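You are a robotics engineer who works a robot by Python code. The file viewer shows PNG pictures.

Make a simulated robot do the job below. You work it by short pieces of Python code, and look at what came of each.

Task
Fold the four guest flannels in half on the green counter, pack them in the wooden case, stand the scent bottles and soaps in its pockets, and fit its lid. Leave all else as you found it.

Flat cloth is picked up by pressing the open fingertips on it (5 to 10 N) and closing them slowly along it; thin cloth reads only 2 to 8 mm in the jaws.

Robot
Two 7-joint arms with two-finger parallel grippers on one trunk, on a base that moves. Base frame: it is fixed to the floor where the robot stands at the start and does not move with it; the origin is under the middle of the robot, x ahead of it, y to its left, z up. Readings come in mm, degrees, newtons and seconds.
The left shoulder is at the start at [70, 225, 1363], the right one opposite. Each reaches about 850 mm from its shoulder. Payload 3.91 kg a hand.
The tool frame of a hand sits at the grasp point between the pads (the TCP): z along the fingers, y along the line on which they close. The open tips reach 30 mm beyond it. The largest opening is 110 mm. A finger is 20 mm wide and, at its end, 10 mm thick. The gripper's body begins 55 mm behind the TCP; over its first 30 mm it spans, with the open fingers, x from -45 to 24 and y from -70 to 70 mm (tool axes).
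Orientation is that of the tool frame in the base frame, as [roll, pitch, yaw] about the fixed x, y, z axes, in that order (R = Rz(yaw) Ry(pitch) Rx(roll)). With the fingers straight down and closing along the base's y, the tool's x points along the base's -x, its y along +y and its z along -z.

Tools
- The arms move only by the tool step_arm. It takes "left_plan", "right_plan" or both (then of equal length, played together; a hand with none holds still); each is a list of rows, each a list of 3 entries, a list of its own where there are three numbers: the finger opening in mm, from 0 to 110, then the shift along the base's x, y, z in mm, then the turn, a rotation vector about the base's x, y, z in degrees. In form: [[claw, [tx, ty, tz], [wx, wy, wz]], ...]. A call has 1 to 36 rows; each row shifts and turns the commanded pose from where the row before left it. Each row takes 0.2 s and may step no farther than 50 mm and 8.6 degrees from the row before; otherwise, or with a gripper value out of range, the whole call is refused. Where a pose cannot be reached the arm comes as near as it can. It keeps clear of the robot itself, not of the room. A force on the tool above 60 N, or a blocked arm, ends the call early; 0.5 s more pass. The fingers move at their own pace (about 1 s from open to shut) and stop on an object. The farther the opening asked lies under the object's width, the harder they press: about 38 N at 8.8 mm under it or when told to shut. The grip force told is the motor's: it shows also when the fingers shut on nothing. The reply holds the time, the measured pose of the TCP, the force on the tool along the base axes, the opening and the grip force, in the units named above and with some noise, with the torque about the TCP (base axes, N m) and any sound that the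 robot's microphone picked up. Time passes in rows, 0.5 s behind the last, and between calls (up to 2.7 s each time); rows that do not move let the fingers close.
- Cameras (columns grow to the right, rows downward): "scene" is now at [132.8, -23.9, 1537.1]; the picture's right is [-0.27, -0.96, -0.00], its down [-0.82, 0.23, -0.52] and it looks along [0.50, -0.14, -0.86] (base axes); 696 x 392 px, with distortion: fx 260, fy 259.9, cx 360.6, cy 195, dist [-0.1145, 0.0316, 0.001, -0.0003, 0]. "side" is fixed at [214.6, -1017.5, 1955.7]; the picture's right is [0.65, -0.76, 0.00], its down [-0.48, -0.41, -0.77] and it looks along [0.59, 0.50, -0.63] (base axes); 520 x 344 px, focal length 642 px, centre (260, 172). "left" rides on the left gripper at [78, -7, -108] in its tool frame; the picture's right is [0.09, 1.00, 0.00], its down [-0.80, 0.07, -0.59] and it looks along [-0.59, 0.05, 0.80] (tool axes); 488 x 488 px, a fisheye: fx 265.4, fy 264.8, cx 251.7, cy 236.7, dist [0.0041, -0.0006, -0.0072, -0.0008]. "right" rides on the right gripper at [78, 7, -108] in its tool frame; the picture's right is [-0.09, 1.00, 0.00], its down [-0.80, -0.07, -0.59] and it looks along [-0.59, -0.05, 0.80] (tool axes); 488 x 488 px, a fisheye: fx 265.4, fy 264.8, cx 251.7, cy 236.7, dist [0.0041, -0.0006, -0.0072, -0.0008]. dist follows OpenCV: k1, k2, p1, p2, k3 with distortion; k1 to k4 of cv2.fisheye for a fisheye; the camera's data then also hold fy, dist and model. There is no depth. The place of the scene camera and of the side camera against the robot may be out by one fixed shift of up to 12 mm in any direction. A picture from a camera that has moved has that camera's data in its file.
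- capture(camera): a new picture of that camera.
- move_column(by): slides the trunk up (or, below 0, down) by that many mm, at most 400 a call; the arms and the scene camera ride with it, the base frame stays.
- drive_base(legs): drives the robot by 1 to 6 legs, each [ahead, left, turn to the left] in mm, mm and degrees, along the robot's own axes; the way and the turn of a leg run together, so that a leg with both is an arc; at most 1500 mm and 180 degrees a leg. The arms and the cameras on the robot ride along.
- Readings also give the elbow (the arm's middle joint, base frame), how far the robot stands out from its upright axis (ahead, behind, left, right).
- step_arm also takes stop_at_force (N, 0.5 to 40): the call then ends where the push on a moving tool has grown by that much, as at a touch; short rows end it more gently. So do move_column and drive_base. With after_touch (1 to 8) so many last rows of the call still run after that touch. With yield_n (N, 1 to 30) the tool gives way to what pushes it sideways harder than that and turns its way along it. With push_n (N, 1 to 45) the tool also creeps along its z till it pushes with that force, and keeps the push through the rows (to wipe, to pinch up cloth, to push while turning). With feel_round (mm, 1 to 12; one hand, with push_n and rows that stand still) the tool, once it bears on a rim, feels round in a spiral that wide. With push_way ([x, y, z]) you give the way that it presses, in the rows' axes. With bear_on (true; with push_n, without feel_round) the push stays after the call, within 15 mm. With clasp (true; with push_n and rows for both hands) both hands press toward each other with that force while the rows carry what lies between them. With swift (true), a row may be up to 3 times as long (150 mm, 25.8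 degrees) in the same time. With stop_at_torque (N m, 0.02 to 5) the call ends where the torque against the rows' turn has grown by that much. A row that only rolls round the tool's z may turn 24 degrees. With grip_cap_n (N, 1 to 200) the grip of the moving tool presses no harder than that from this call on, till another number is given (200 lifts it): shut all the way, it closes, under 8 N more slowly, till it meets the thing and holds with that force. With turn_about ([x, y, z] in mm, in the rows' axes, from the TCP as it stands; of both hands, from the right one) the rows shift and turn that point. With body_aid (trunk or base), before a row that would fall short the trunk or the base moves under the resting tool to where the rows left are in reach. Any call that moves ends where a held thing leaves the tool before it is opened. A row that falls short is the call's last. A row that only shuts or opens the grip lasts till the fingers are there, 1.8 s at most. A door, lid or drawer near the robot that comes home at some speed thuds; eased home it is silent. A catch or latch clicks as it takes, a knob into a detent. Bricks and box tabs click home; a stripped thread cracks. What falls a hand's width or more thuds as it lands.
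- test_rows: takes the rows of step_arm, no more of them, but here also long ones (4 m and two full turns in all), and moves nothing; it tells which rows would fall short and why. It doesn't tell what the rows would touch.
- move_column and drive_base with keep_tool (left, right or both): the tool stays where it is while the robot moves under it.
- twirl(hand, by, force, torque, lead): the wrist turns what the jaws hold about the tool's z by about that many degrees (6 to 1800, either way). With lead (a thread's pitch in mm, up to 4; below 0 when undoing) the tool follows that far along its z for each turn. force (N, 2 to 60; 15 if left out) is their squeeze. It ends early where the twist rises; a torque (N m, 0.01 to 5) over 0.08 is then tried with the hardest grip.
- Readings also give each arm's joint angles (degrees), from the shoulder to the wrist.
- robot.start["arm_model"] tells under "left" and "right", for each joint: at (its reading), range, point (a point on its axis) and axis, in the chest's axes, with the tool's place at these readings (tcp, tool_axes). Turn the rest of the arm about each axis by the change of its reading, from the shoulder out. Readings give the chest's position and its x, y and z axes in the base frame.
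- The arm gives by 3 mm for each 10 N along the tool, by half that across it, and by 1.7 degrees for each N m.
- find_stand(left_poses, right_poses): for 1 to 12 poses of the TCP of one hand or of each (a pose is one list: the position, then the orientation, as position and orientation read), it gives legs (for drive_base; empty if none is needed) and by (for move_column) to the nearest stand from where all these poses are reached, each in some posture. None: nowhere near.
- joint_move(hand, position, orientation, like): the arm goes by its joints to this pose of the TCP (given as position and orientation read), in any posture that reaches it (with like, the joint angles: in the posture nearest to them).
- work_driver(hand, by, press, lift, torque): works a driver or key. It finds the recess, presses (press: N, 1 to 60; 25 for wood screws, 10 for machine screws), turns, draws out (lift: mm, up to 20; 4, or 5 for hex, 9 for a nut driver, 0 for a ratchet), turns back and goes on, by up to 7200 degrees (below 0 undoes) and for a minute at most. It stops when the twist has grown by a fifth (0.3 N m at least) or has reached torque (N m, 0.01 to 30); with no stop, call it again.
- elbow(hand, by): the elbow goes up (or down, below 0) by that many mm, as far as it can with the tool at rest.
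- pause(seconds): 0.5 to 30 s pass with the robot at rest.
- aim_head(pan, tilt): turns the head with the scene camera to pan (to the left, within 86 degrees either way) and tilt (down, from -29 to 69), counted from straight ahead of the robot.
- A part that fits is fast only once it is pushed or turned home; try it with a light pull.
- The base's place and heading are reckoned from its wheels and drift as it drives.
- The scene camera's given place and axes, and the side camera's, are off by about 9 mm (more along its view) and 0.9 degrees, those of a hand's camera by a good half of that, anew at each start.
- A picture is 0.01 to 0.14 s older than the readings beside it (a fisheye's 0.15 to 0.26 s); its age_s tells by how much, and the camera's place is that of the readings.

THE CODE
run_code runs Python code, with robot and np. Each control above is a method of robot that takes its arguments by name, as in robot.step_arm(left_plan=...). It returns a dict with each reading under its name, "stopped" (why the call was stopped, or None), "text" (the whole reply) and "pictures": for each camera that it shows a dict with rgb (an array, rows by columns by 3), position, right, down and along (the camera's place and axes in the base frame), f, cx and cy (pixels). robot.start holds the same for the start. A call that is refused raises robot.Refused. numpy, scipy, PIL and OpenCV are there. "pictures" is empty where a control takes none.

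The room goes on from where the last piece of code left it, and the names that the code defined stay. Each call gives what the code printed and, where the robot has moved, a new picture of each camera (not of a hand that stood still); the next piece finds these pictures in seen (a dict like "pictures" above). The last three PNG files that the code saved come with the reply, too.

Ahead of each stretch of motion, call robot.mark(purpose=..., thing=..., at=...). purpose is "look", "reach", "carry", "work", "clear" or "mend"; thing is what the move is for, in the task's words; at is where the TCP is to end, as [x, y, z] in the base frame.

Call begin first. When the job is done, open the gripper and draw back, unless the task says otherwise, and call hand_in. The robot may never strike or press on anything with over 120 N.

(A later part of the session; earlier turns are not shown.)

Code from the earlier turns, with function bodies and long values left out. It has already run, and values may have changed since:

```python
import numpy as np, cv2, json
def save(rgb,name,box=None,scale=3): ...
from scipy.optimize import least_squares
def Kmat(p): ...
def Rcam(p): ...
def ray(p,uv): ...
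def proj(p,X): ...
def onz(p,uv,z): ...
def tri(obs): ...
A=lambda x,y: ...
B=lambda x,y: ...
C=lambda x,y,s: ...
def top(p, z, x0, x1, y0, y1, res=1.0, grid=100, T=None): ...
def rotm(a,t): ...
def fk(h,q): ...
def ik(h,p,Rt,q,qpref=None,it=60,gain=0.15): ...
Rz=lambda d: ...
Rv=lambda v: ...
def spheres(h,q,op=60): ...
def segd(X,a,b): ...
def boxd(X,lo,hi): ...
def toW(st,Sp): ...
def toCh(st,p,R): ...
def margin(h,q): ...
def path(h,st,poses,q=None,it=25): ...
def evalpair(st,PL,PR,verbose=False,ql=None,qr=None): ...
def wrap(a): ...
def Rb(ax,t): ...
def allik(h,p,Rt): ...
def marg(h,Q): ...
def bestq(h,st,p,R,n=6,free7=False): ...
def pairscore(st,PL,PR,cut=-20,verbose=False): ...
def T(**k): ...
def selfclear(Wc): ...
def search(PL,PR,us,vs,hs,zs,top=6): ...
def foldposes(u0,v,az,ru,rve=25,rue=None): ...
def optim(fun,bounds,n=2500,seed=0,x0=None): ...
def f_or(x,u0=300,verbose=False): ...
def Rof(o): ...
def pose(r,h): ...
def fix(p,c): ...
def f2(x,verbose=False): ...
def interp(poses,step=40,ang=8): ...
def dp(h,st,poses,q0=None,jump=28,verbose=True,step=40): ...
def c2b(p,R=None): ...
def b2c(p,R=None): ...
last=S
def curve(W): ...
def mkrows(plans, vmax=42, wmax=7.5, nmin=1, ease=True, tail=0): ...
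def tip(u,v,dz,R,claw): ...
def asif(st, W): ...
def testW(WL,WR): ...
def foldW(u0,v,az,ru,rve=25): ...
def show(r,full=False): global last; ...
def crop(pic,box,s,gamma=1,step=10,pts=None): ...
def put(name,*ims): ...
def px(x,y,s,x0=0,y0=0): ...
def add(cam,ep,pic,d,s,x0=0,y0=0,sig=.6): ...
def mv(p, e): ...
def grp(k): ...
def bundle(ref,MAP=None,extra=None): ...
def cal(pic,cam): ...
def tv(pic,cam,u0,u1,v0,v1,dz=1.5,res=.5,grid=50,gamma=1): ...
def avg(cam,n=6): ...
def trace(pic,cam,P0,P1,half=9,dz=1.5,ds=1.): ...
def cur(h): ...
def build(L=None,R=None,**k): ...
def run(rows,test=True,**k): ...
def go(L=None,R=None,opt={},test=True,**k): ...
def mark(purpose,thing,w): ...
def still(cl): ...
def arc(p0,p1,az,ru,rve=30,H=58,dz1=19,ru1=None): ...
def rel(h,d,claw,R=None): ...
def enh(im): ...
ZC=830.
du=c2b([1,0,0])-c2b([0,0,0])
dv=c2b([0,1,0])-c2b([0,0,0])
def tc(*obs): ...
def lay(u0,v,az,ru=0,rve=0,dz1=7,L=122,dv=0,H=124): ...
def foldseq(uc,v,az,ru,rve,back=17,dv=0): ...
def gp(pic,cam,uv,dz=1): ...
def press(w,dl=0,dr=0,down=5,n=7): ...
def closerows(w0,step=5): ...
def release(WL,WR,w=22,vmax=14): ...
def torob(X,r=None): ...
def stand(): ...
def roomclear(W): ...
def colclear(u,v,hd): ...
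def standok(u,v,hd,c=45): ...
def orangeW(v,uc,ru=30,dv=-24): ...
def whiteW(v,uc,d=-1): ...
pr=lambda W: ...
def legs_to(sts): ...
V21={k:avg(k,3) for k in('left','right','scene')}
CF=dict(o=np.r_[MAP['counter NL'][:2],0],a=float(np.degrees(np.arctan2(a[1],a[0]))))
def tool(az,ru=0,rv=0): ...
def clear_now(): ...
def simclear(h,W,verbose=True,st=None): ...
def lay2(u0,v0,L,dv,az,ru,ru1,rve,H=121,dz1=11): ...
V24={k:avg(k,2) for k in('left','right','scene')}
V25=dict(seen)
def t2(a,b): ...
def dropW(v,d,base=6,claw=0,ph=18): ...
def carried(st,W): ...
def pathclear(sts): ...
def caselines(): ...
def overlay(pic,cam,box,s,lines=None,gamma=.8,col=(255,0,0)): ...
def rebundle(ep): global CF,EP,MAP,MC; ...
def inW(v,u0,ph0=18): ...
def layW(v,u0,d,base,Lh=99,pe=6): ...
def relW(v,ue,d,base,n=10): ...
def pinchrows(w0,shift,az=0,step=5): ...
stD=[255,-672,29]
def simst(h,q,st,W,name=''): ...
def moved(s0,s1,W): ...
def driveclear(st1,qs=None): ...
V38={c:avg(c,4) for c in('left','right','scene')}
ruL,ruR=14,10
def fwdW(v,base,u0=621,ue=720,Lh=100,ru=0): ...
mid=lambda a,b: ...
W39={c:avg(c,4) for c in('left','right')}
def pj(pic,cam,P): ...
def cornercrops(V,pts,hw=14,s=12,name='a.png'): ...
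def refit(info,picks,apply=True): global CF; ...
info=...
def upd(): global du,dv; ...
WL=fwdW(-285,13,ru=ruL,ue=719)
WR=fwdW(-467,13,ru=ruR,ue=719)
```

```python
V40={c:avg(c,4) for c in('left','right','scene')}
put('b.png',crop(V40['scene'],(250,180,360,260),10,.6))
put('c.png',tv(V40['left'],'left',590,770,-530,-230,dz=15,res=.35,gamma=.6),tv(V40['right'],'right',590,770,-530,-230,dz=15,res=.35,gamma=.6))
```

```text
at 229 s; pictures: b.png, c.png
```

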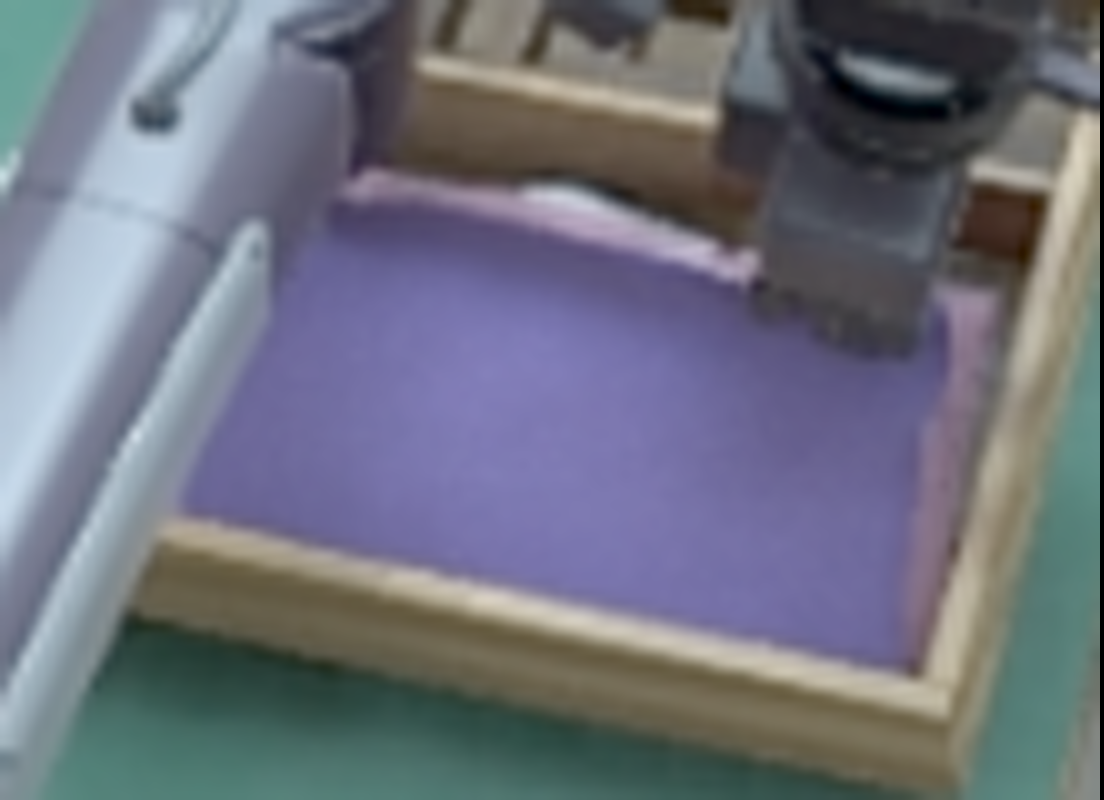

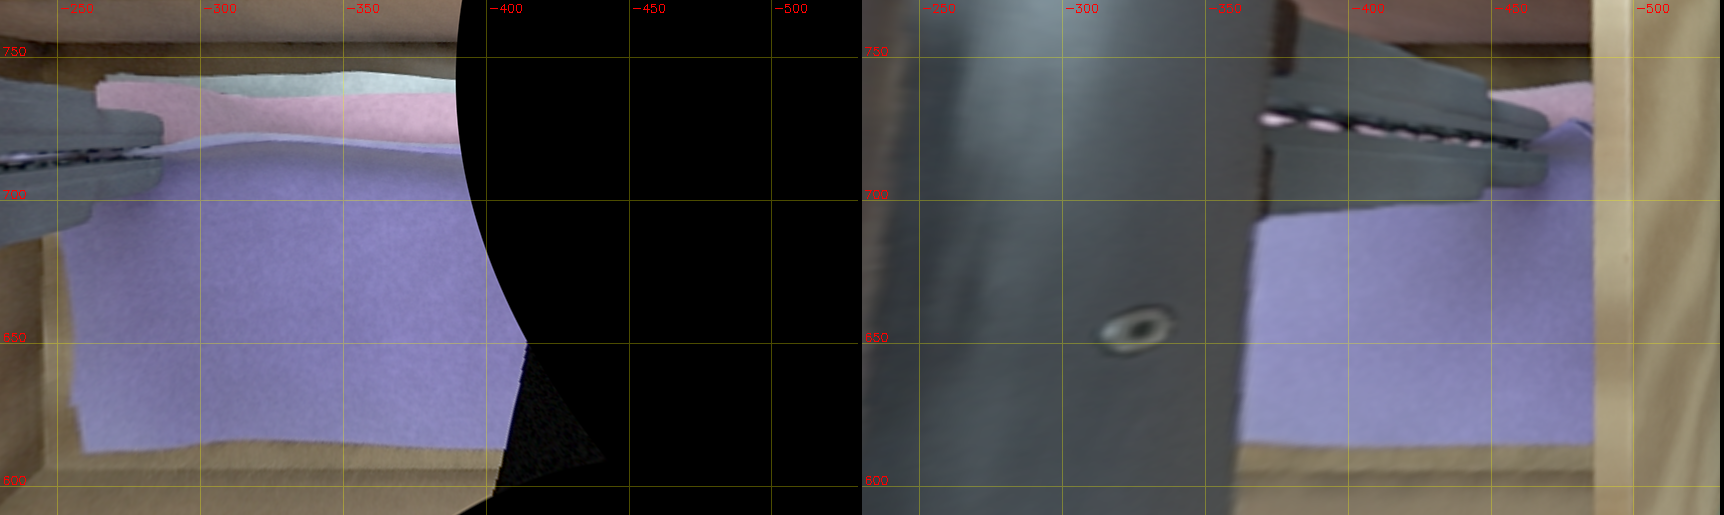

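```python
for st in([70,-640,40],[90,-640,40],[60,-640,38],[100,-650,40]):
    print(st,'col',round(colclear(*st)),pathclear([st]))
    for h,v,vc,ru in(('left',-75,-287,14),('right',-257,-468.5,10)):
        W=moved(stand(),st,[cur(h)])+[tip(315,v-55,100,tool(-90,ru,4),30),tip(325,v,20,tool(-90,ru,3),30),tip(325,v,2,tool(-90,ru,3),30),tip(350,v-5,65,tool(-90,ru,8),0),tip(350,v-30,125,tool(-90,ru,12),0)]+moved(stD,st,[tip(580,vc,188,tool(-90,ru,18),0)])
        simst(h,last[h+'_joint angles'],st,W)
```

```text
[70, -640, 40] col 59 56
 left wall,rail,back,counter [ 51.  11. 696.  80.] err 0.0 marg -11.0 q [  1.  15. -21. 123.  19. -99.  64.]
 right wall,rail,back,counter [225. 170. 655.  81.] err 0.0 marg 3.0 q [  95.    6. -106.  114.  -80.  -21.  138.]
[90, -640, 40] col 54 54
 left wall,rail,back,counter [ 51.  11. 676.  80.] err 0.0 marg -11.0 q [  1.  15. -21. 123.  20. -99.  64.]
 right wall,rail,back,counter [225. 170. 635.  81.] err 0.0 marg 3.0 q [  95.    6. -106.  113.  -80.  -21.  138.]
[60, -640, 38] col 60 53
 left wall,rail,back,counter [ 51.  11. 691.  80.] err 0.0 marg -11.0 q [  1.  15. -21. 123.  20. -99.  64.]
 right wall,rail,back,counter [225. 170. 664.  81.] err 0.0 marg 3.0 q [  95.    6. -106.  114.  -80.  -21.  138.]
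[100, -650, 40] col 64 64
 left wall,rail,back,counter [ 51.  11. 666.  80.] err 0.0 marg -11.0 q [  1.  15. -21. 123.  19. -99.  64.]
 right wall,rail,back,counter [225. 170. 625.  81.] err 0.0 marg 3.0 q [  94.    6. -106.  113.  -80.  -21.  138.]
at 229 s; pictures: none, as the robot has not moved
```

```python
stO=[90,-648,40]
tL=moved(stO,stand(),[tip(318,-140,104,tool(-90,12,6),30)]);tR=moved(stO,stand(),[tip(318,-325,104,tool(-90,9,6),30)])
print(tL[0][0].round(),tR[0][0].round())
def relF(v,ru,base):
    t=lambda p:tool(-90,ru,p)
    return [tip(721,v,base+11,t(-6),17),tip(728,v,base+17,t(-5),17),tip(729,v-4,base+45,t(-2),17),tip(708,v-4,98,t(3),24)]
WL=relF(-285,ruL,13)+tL;WR=relF(-467,ruR,13)+tR
simclear('left',WL);simclear('right',WR)
mark('clear','purple flannel',tR[0])
r1=build(WL[:4],WR[:4],vmax=18)
rows=build(WL,WR,vmax=24)
for k in rows:rows[k]=still([17])+[[max(17,a[0])]+a[1:] for a in rows[k]]
print(len(rows['left_plan']),[np.linalg.norm(a[1]).round() for a in rows['left_plan']])
r=run(rows)
print(driveclear(stO),pathclear([stO]))
V41={c:avg(c,3) for c in('left','right','scene')}
put('b.png',crop(V41['scene'],(250,180,360,260),10,.7))
put('c.png',tv(V41['left'],'left',590,770,-530,-230,dz=15,res=.35,gamma=.7),tv(V41['right'],'right',590,770,-530,-230,dz=15,res=.35,gamma=.7))
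```

```text
[ 570. -222.  965.] [ 534. -402.  965.]
left wall,rail,back,counter [175. 109. 424.  99.] err 0.0 q [  4.   8.  -8. 103.  12. -95.  45.]
right wall,rail,back,counter [351. 283. 424. 100.] err 0.0 q [  83.   -4. -108.   90.  -69.  -18.  134.]
15 [np.float64(0.0), np.float64(4.0), np.float64(15.0), np.float64(23.0), np.float64(27.0), np.float64(19.0), np.float64(14.0), np.float64(15.0), np.float64(17.0), np.float64(18.0), np.float64(20.0), np.float64(22.0), np.float64(24.0), np.float64(19.0), np.float64(9.0)]
t 233.5 stopped None base [731.3, -591.4, 21.1] chest z 1363.0
left tip(c) [ 573.  -216.1  936.3] z-axis [0.14, 0.18, -0.97] az -101.1 F [0.0, 2.1, -0.5] w 30.1 g 0.0 q [2, 8, -8, 105, 13, -96, 45] elb [ 215. -389. 1067.]
right tip(c) [ 538.1 -396.8  936.2] z-axis [0.13, 0.13, -0.98] az -101.3 F [0.8, -1.1, -0.2] w 30.1 g 0.1 q [87, -6, -114, 92, -65, -14, 138] elb [ 658. -646. 1342.]
  > left joints allow a turn about the tool's z of: [50.0, -170.0]
  > right joints allow a turn about the tool's z of: [40.0, -120.0]
{'left': array([117.,  57., 606., 182.]), 'right': array([295., 229., 529., 184.])} 62
at 234 s; pictures: scene, right, left, side, b.png, c.png
```

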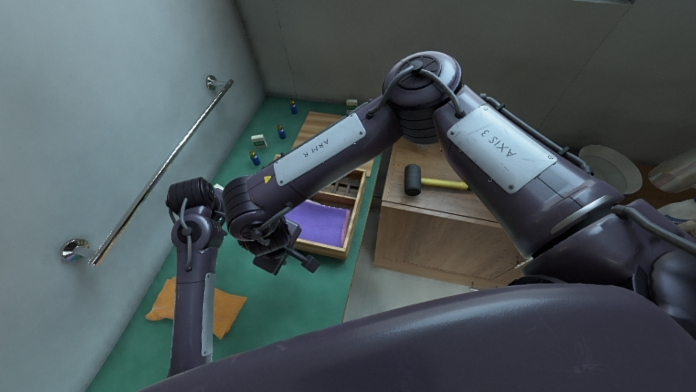

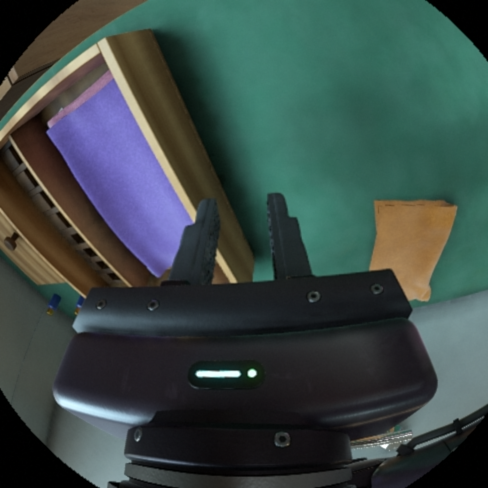

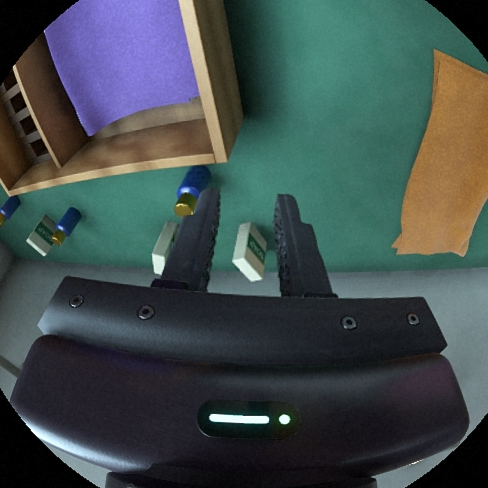

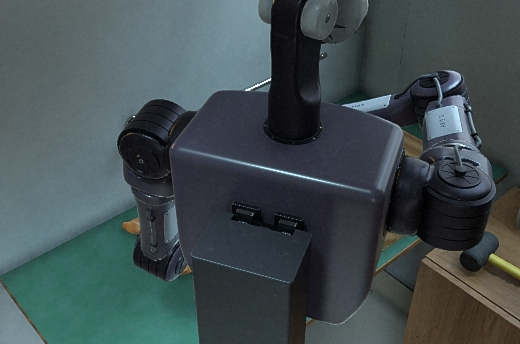

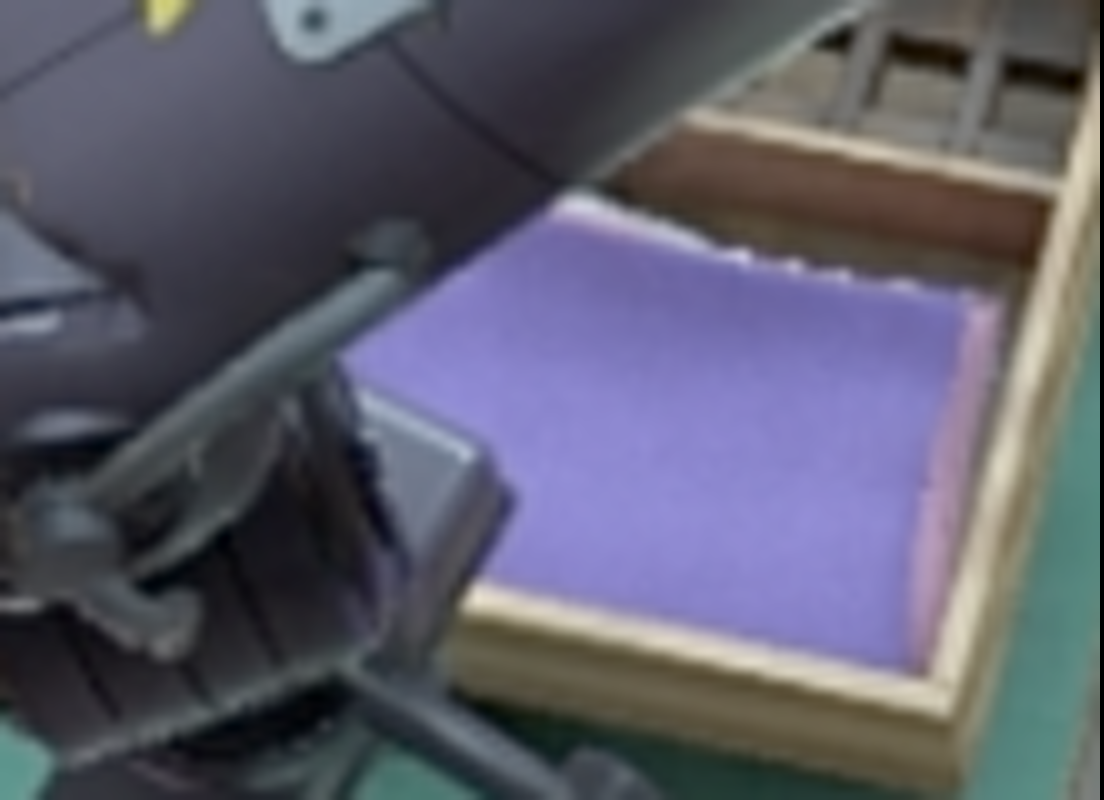

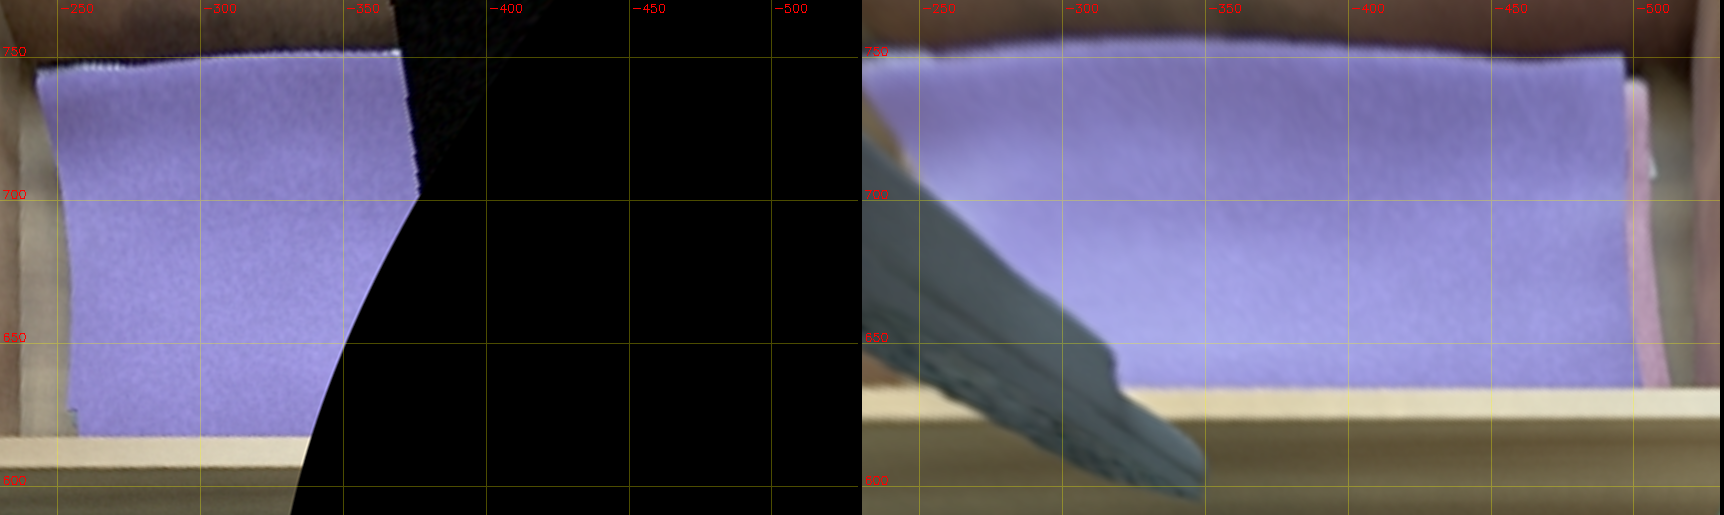

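```python
legs=legs_to([stO]);print(legs)
mark('reach','orange flannel',tip(325,-166,2,tool(-90),30))
r=robot.drive_base(legs=legs);show(r);print(stand())
V42={c:avg(c,4) for c in('left','right','scene')}
put('a.png',tv(V42['left'],'left',260,460,-320,20,dz=4,res=.4),tv(V42['right'],'right',260,460,-320,20,dz=4,res=.4))
```

```text
[[-121.2, 110.6, 11.12]]
t 235.6 stopped None base [575.8, -548.6, 32.5] chest z 1363.0
left tip(c) [ 314.9 -140.2  936.2] z-axis [0.1, 0.21, -0.97] az -89.8 F [-0.2, 1.6, 0.8] w 30.1 g 0.1 q [3, 8, -8, 105, 13, -95, 45] elb [  -1. -380. 1067.]
right tip(c) [ 315.9 -324.7  936.3] z-axis [0.1, 0.16, -0.98] az -90.0 F [0.6, 0.2, -0.3] w 30.1 g 0.0 q [87, -6, -114, 92, -65, -14, 138] elb [ 483. -546. 1342.]
[np.float64(92.4396216702068), np.float64(-649.2741040729336), np.float64(40.28470509645136), 1363.0]
at 236 s; pictures: scene, right, left, side, a.png
```

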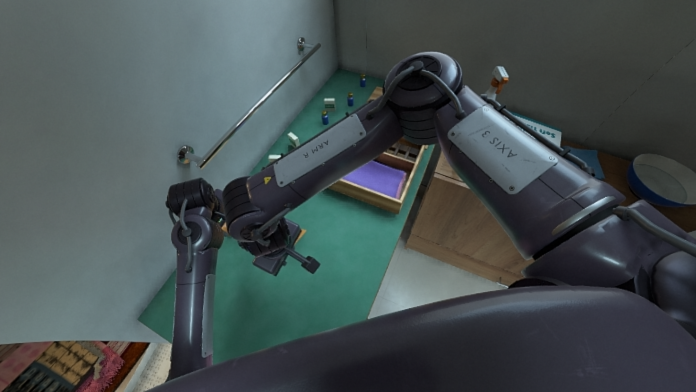

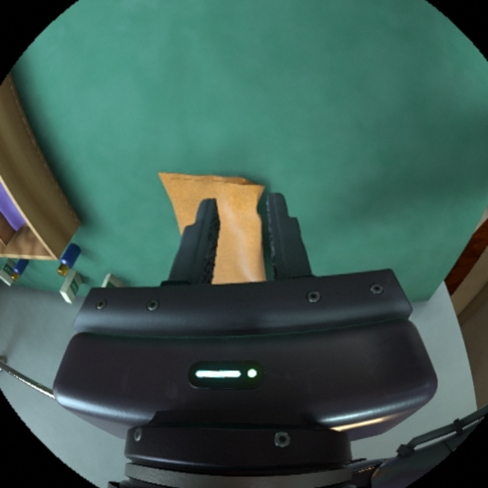

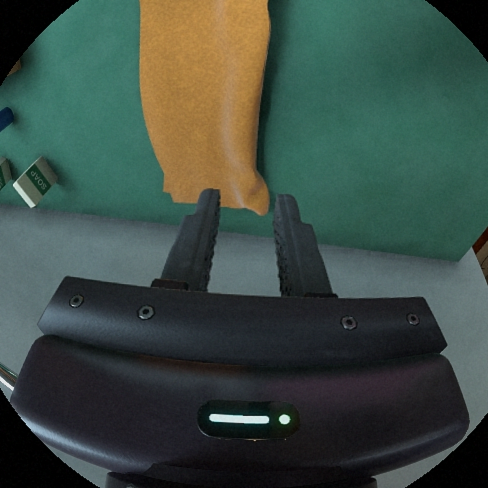

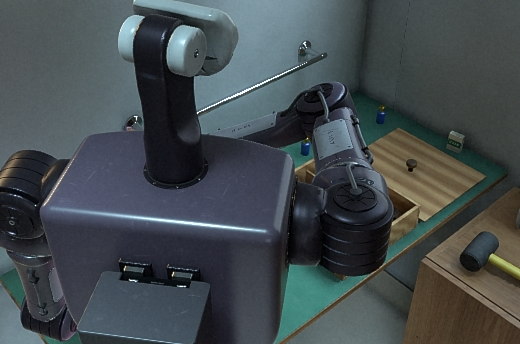

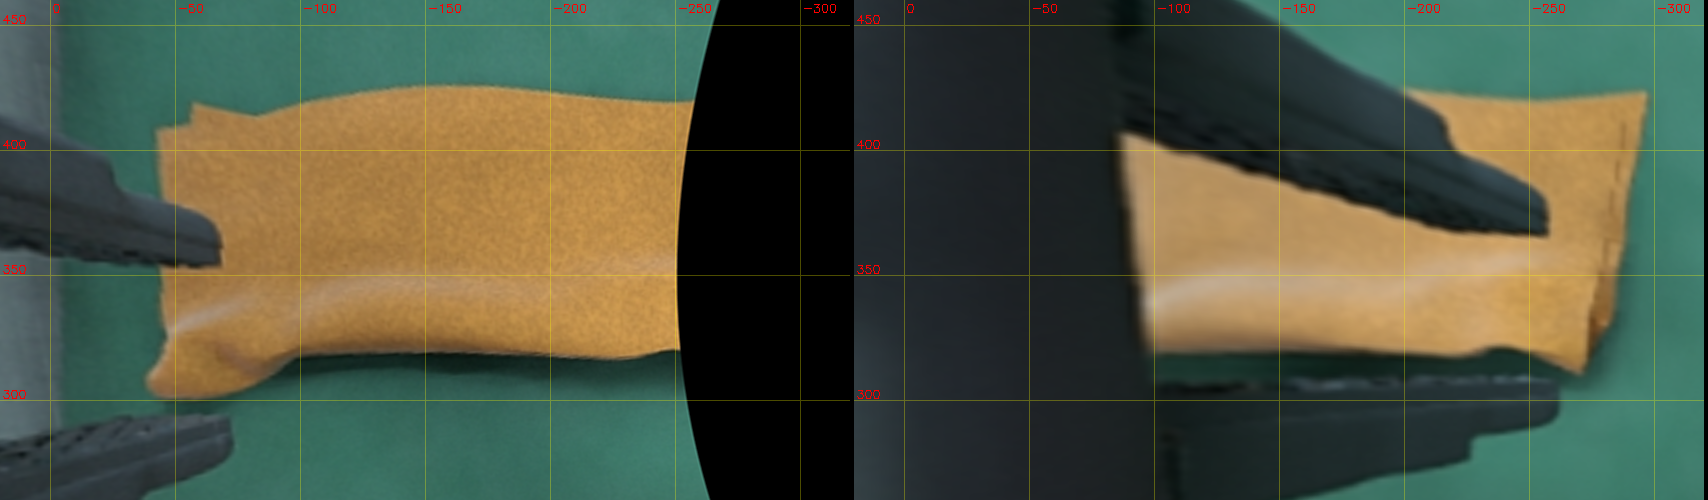

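```python
V42r=avg('right',10);V42l=avg('left',10)
put('a.png',enh(crop(V42r,(190,160,280,230),10,1)) if 0 else crop(V42r,(190,160,280,230),10,1.3),crop(V38['right'],(140,160,230,230),10,1.3))
put('b.png',crop(V42l,(190,140,290,230),9,1.0),crop(V38['left'],(140,120,240,210),9,1.0))
sd=[k for k,v in globals().items() if isinstance(v,dict) and 'side' in v and isinstance(v['side'],dict)];print(sd)
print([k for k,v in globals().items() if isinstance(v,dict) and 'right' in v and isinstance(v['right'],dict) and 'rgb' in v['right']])
```

```text
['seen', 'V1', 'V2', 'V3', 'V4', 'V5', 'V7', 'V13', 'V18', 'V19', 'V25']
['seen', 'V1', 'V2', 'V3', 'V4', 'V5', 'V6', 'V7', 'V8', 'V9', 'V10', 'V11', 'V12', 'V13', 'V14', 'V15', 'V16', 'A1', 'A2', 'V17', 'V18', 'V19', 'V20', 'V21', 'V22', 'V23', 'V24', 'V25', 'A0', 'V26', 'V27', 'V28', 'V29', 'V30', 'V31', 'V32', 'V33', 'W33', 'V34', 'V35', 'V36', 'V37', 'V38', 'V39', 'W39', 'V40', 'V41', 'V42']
at 236 s; pictures: a.png, b.png
```

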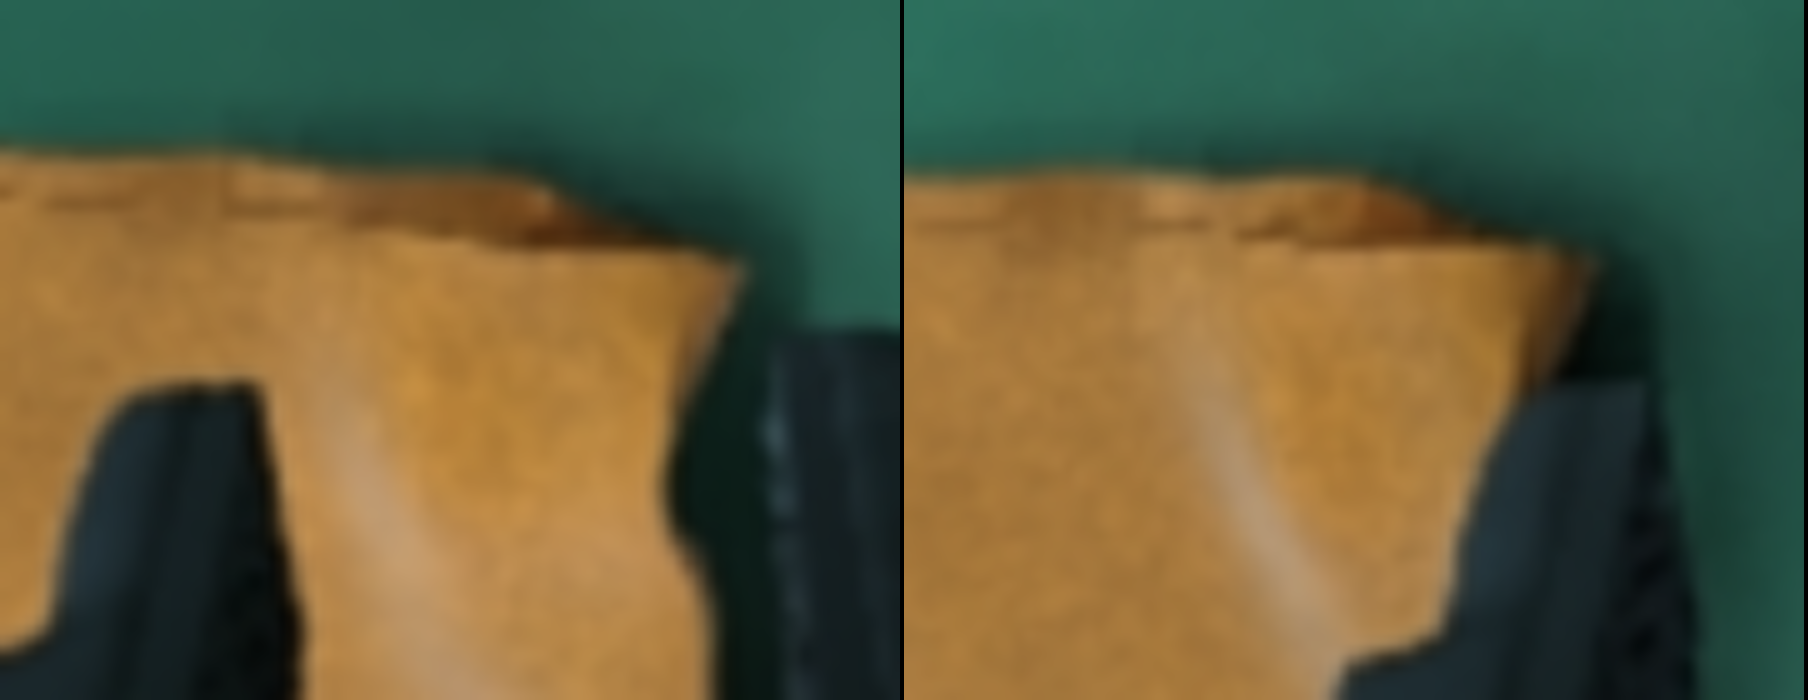

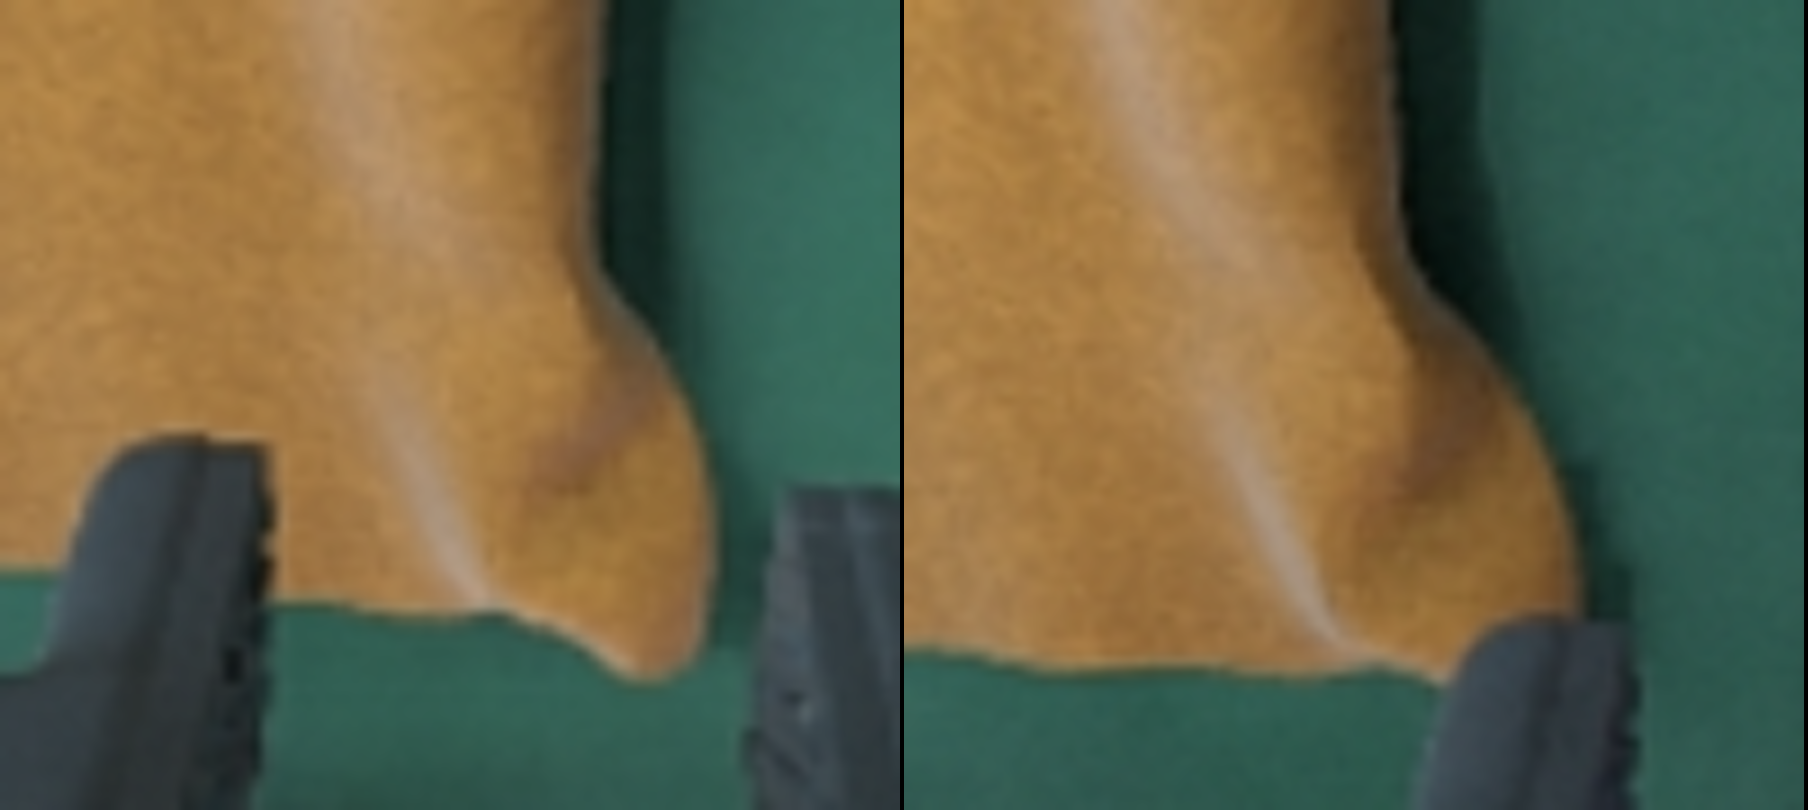

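```python
put('a.png',tv(V41['left'],'left',270,450,-310,-20,dz=1,res=.35),tv(V41['scene'],'scene',270,450,-310,-20,dz=1,res=.35))
put('b.png',tv(V42l,'left',270,450,-310,-20,dz=1,res=.35),tv(V41['right'],'right',270,450,-310,-20,dz=1,res=.35))
for n,p,c in(('41l',V41['left'],'left'),('41s',V41['scene'],'scene'),('42l',V42l,'left'),('41r',V41['right'],'right')):print(n,(b2c(cal(p,c)['position'])-[0,0,ZC]).round())
put('c.png',crop(V25['side'],(90,180,230,300),7,.8))
```

```text
41l [ 544. -312.  217.]
41s [ 376. -626.  721.]
42l [ 305. -240.  217.]
41r [ 492. -496.  232.]
at 236 s; pictures: a.png, b.png, c.png
```

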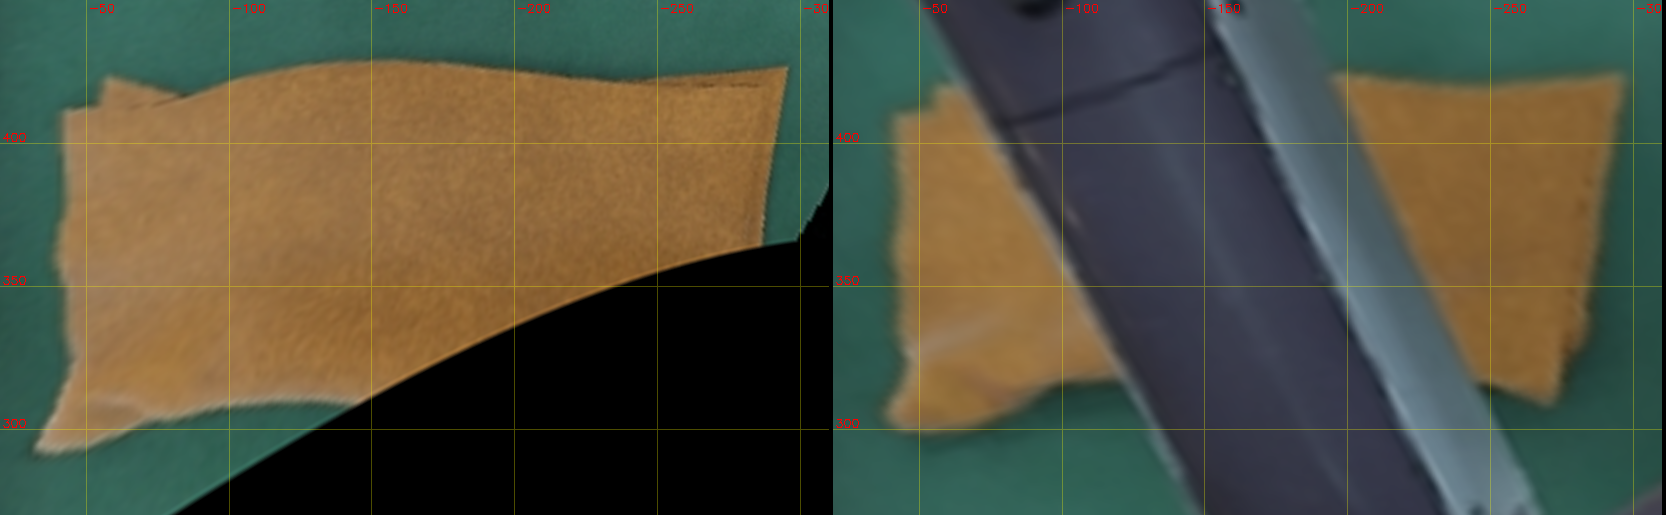

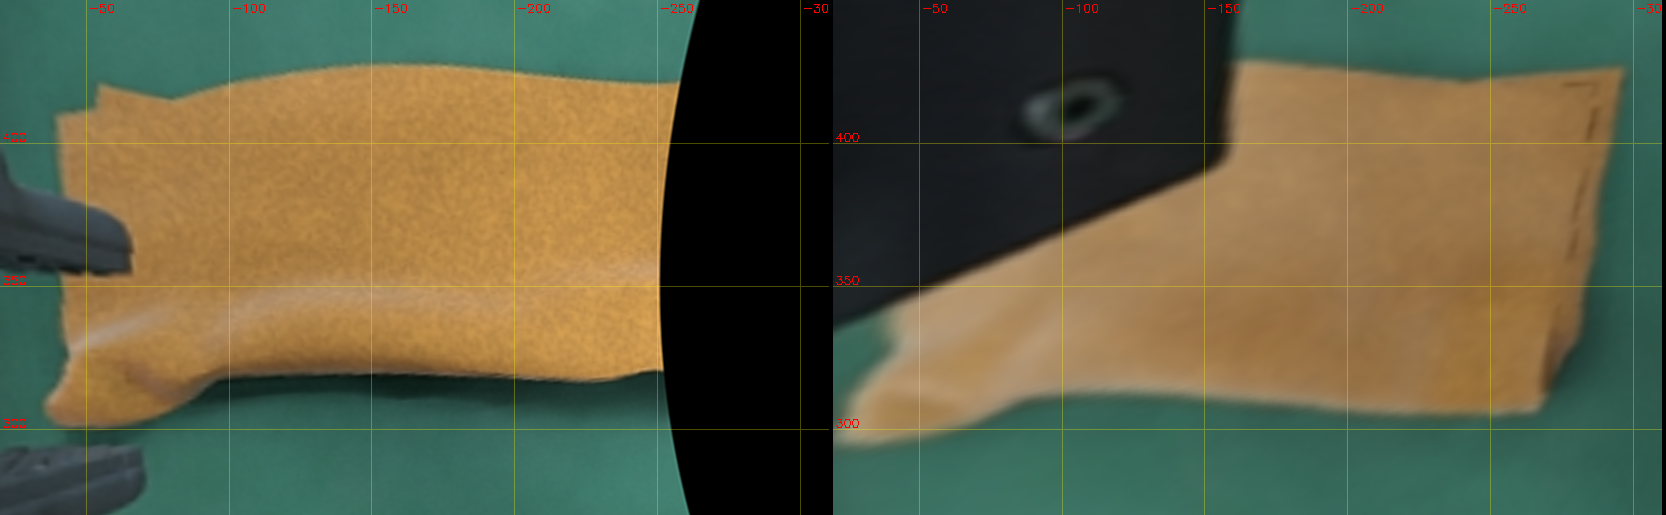

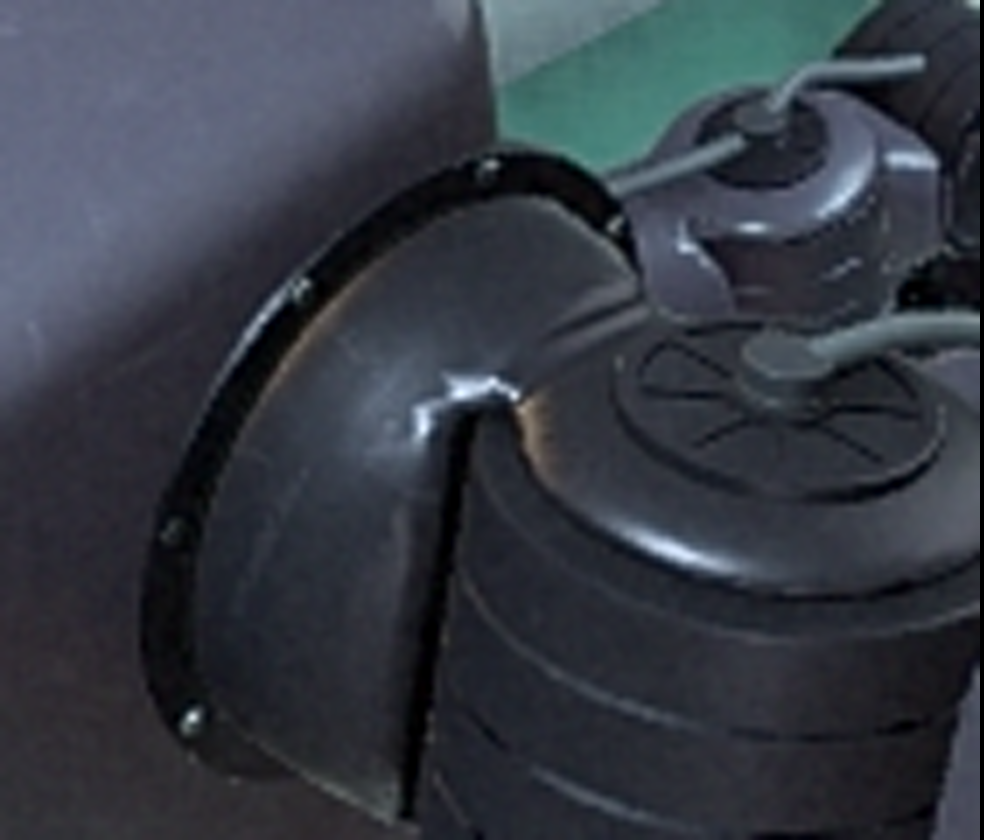

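```python
ims=[]
for k in ['V19','V20','V21','V22','V23','V24','V25']:
    V=globals()[k];print(k,list(V.keys()),V['right'].get('position').round())
    ims.append(np.vstack([np.asarray(V[c]['rgb'])[60:320,60:440].astype('uint8') for c in('left','right')]))
put('a.png',*ims[:4]);put('b.png',*ims[4:])
```

```text
V19 ['scene', 'right', 'left', 'side'] [ 670. -255.  948.]
V20 ['left', 'right', 'scene'] [ 784. -302. 1002.]
V21 ['left', 'right', 'scene'] [ 980. -362. 1001.]
V22 ['left', 'right', 'scene'] [ 930. -319.  921.]
V23 ['left', 'right', 'scene'] [ 947. -362. 1032.]
V24 ['left', 'right', 'scene'] [ 824. -344.  995.]
V25 ['scene', 'right', 'left', 'side'] [ 904. -538.  970.]
at 236 s; pictures: a.png, b.png
```

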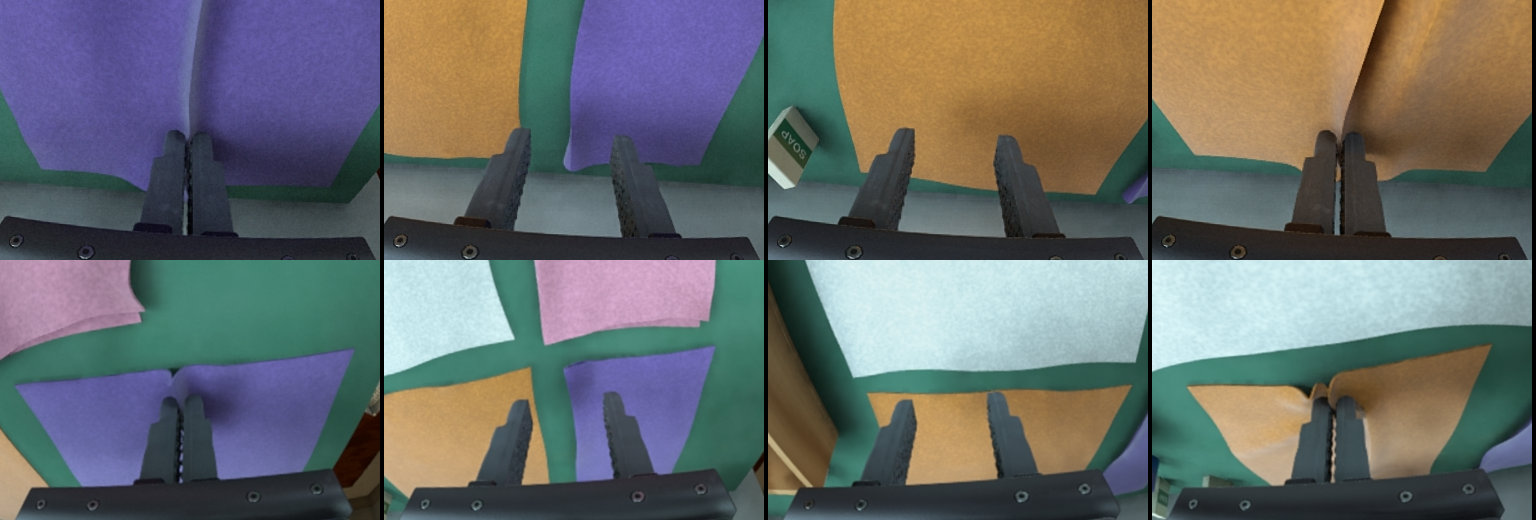

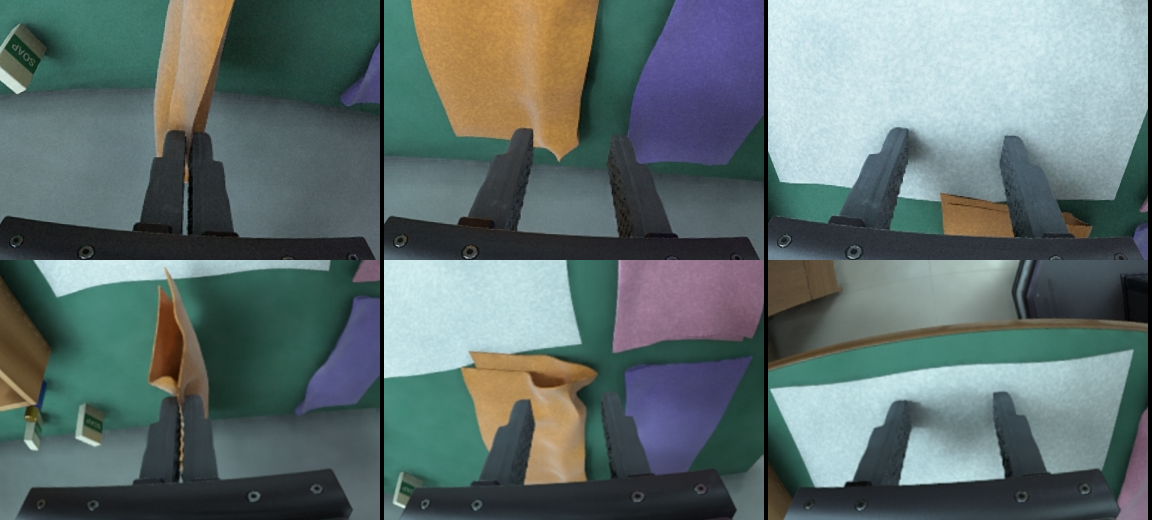

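```python
put('a.png',tv(V21['left'],'left',260,580,-320,0,dz=1,res=.4),tv(V21['right'],'right',260,580,-320,0,dz=1,res=.4))
put('b.png',tv(V24['left'],'left',260,480,-320,0,dz=1,res=.4),tv(V24['right'],'right',260,480,-320,0,dz=1,res=.4))
```

```text
at 236 s; pictures: a.png, b.png
```

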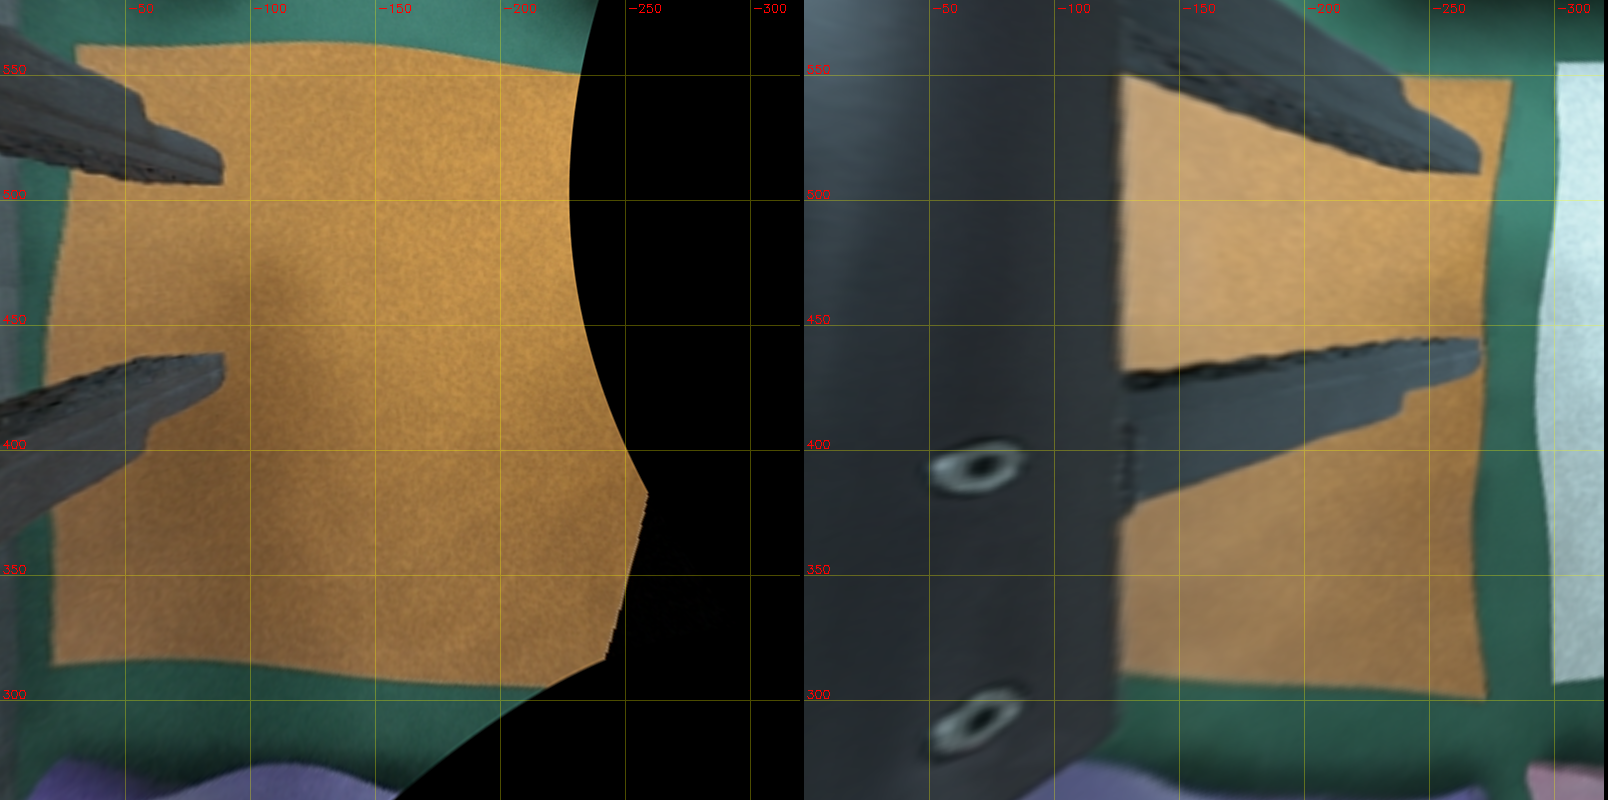

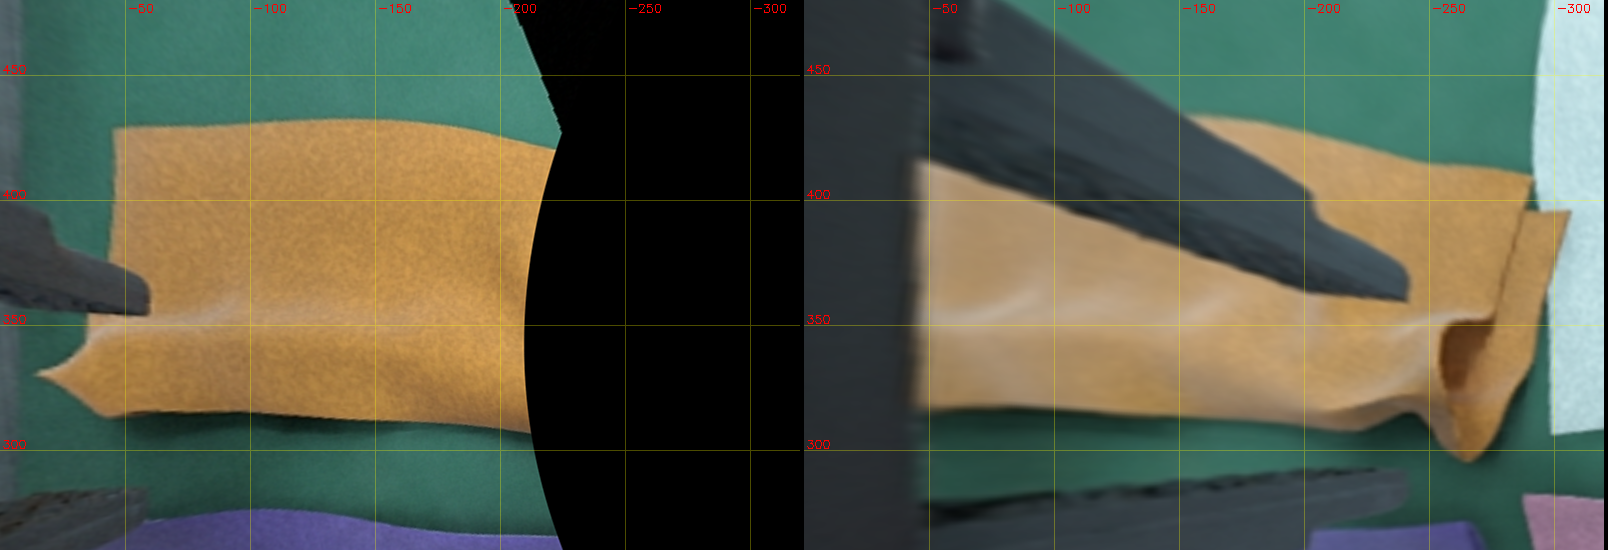

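```python
RL=tool(-90,ruL,3);RR=tool(-90,ruR,3)
WL=[tip(313,-88,52,tool(-90,ruL,4),34),tip(313,-75,24,RL,34),tip(313,-74,7,RL,34)]
WR=[tip(321,-271,52,tool(-90,ruR,4),34),tip(322,-257,24,RR,34),tip(322,-256,7,RR,34)]
simclear('left',WL+[tip(327,-74,2,RL,0),tip(336,-84,50,tool(-90,ruL,8),0),tip(338,-115,110,tool(-90,ruL,12),0)]);simclear('right',WR)
mark('reach','orange flannel',WL[-1])
r=go(WL,WR,vmax=25)
if r:
    r=press(34,0,0,down=3,n=5)
    V43={c:avg(c,3) for c in('left','right')}
```

```text
left wall,rail,back,counter [ 50.  27. 840.  80.] err 0.0 q [  5.   3.  -2. 101.  10. -89.  41.]
right wall,rail,back,counter [224. 185. 701.  86.] err 0.0 q [  71.  -16. -117.   57.  -54.  -11.  116.]
rows 6
t 237.2 stopped None base [575.9, -548.7, 32.5] chest z 1362.1
left tip(c) [313.2 -74.4 839.4] z-axis [0.06, 0.24, -0.97] az -89.9 F [0.3, 1.4, 0.7] w 33.1 g 0.0 q [8, 7, -3, 82, 11, -79, 42] elb [  25. -364. 1070.]
right tip(c) [ 322.1 -256.4  838.8] z-axis [0.05, 0.18, -0.98] az -90.1 F [0.0, 0.9, 0.2] w 34.0 g 0.0 q [71, -15, -116, 60, -55, -14, 117] elb [ 434. -531. 1261.]
  > left joints allow a turn about the tool's z of: [360.0, -70.0]
  > right joints allow a turn about the tool's z of: [120.0, -50.0]
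t 238.7 stopped None base [575.9, -548.7, 32.5] chest z 1362.1
left tip(c) [313.4 -74.1 833.9] z-axis [0.06, 0.24, -0.97] az -89.8 F [0.9, 1.3, 5.4] w 33.0 g 0.0 q [9, 7, -3, 81, 11, -78, 42] elb [  28. -365. 1070.]
right tip(c) [ 322.5 -256.1  833.4] z-axis [0.06, 0.18, -0.98] az -90.0 F [0.7, 2.2, 3.4] w 34.1 g 0.3 q [70, -15, -116, 59, -55, -14, 116] elb [ 431. -531. 1258.]
  > left joints allow a turn about the tool's z of: [360.0, -70.0]
  > right joints allow a turn about the tool's z of: [120.0, -40.0]
at 239 s; pictures: scene, right, left, side
```

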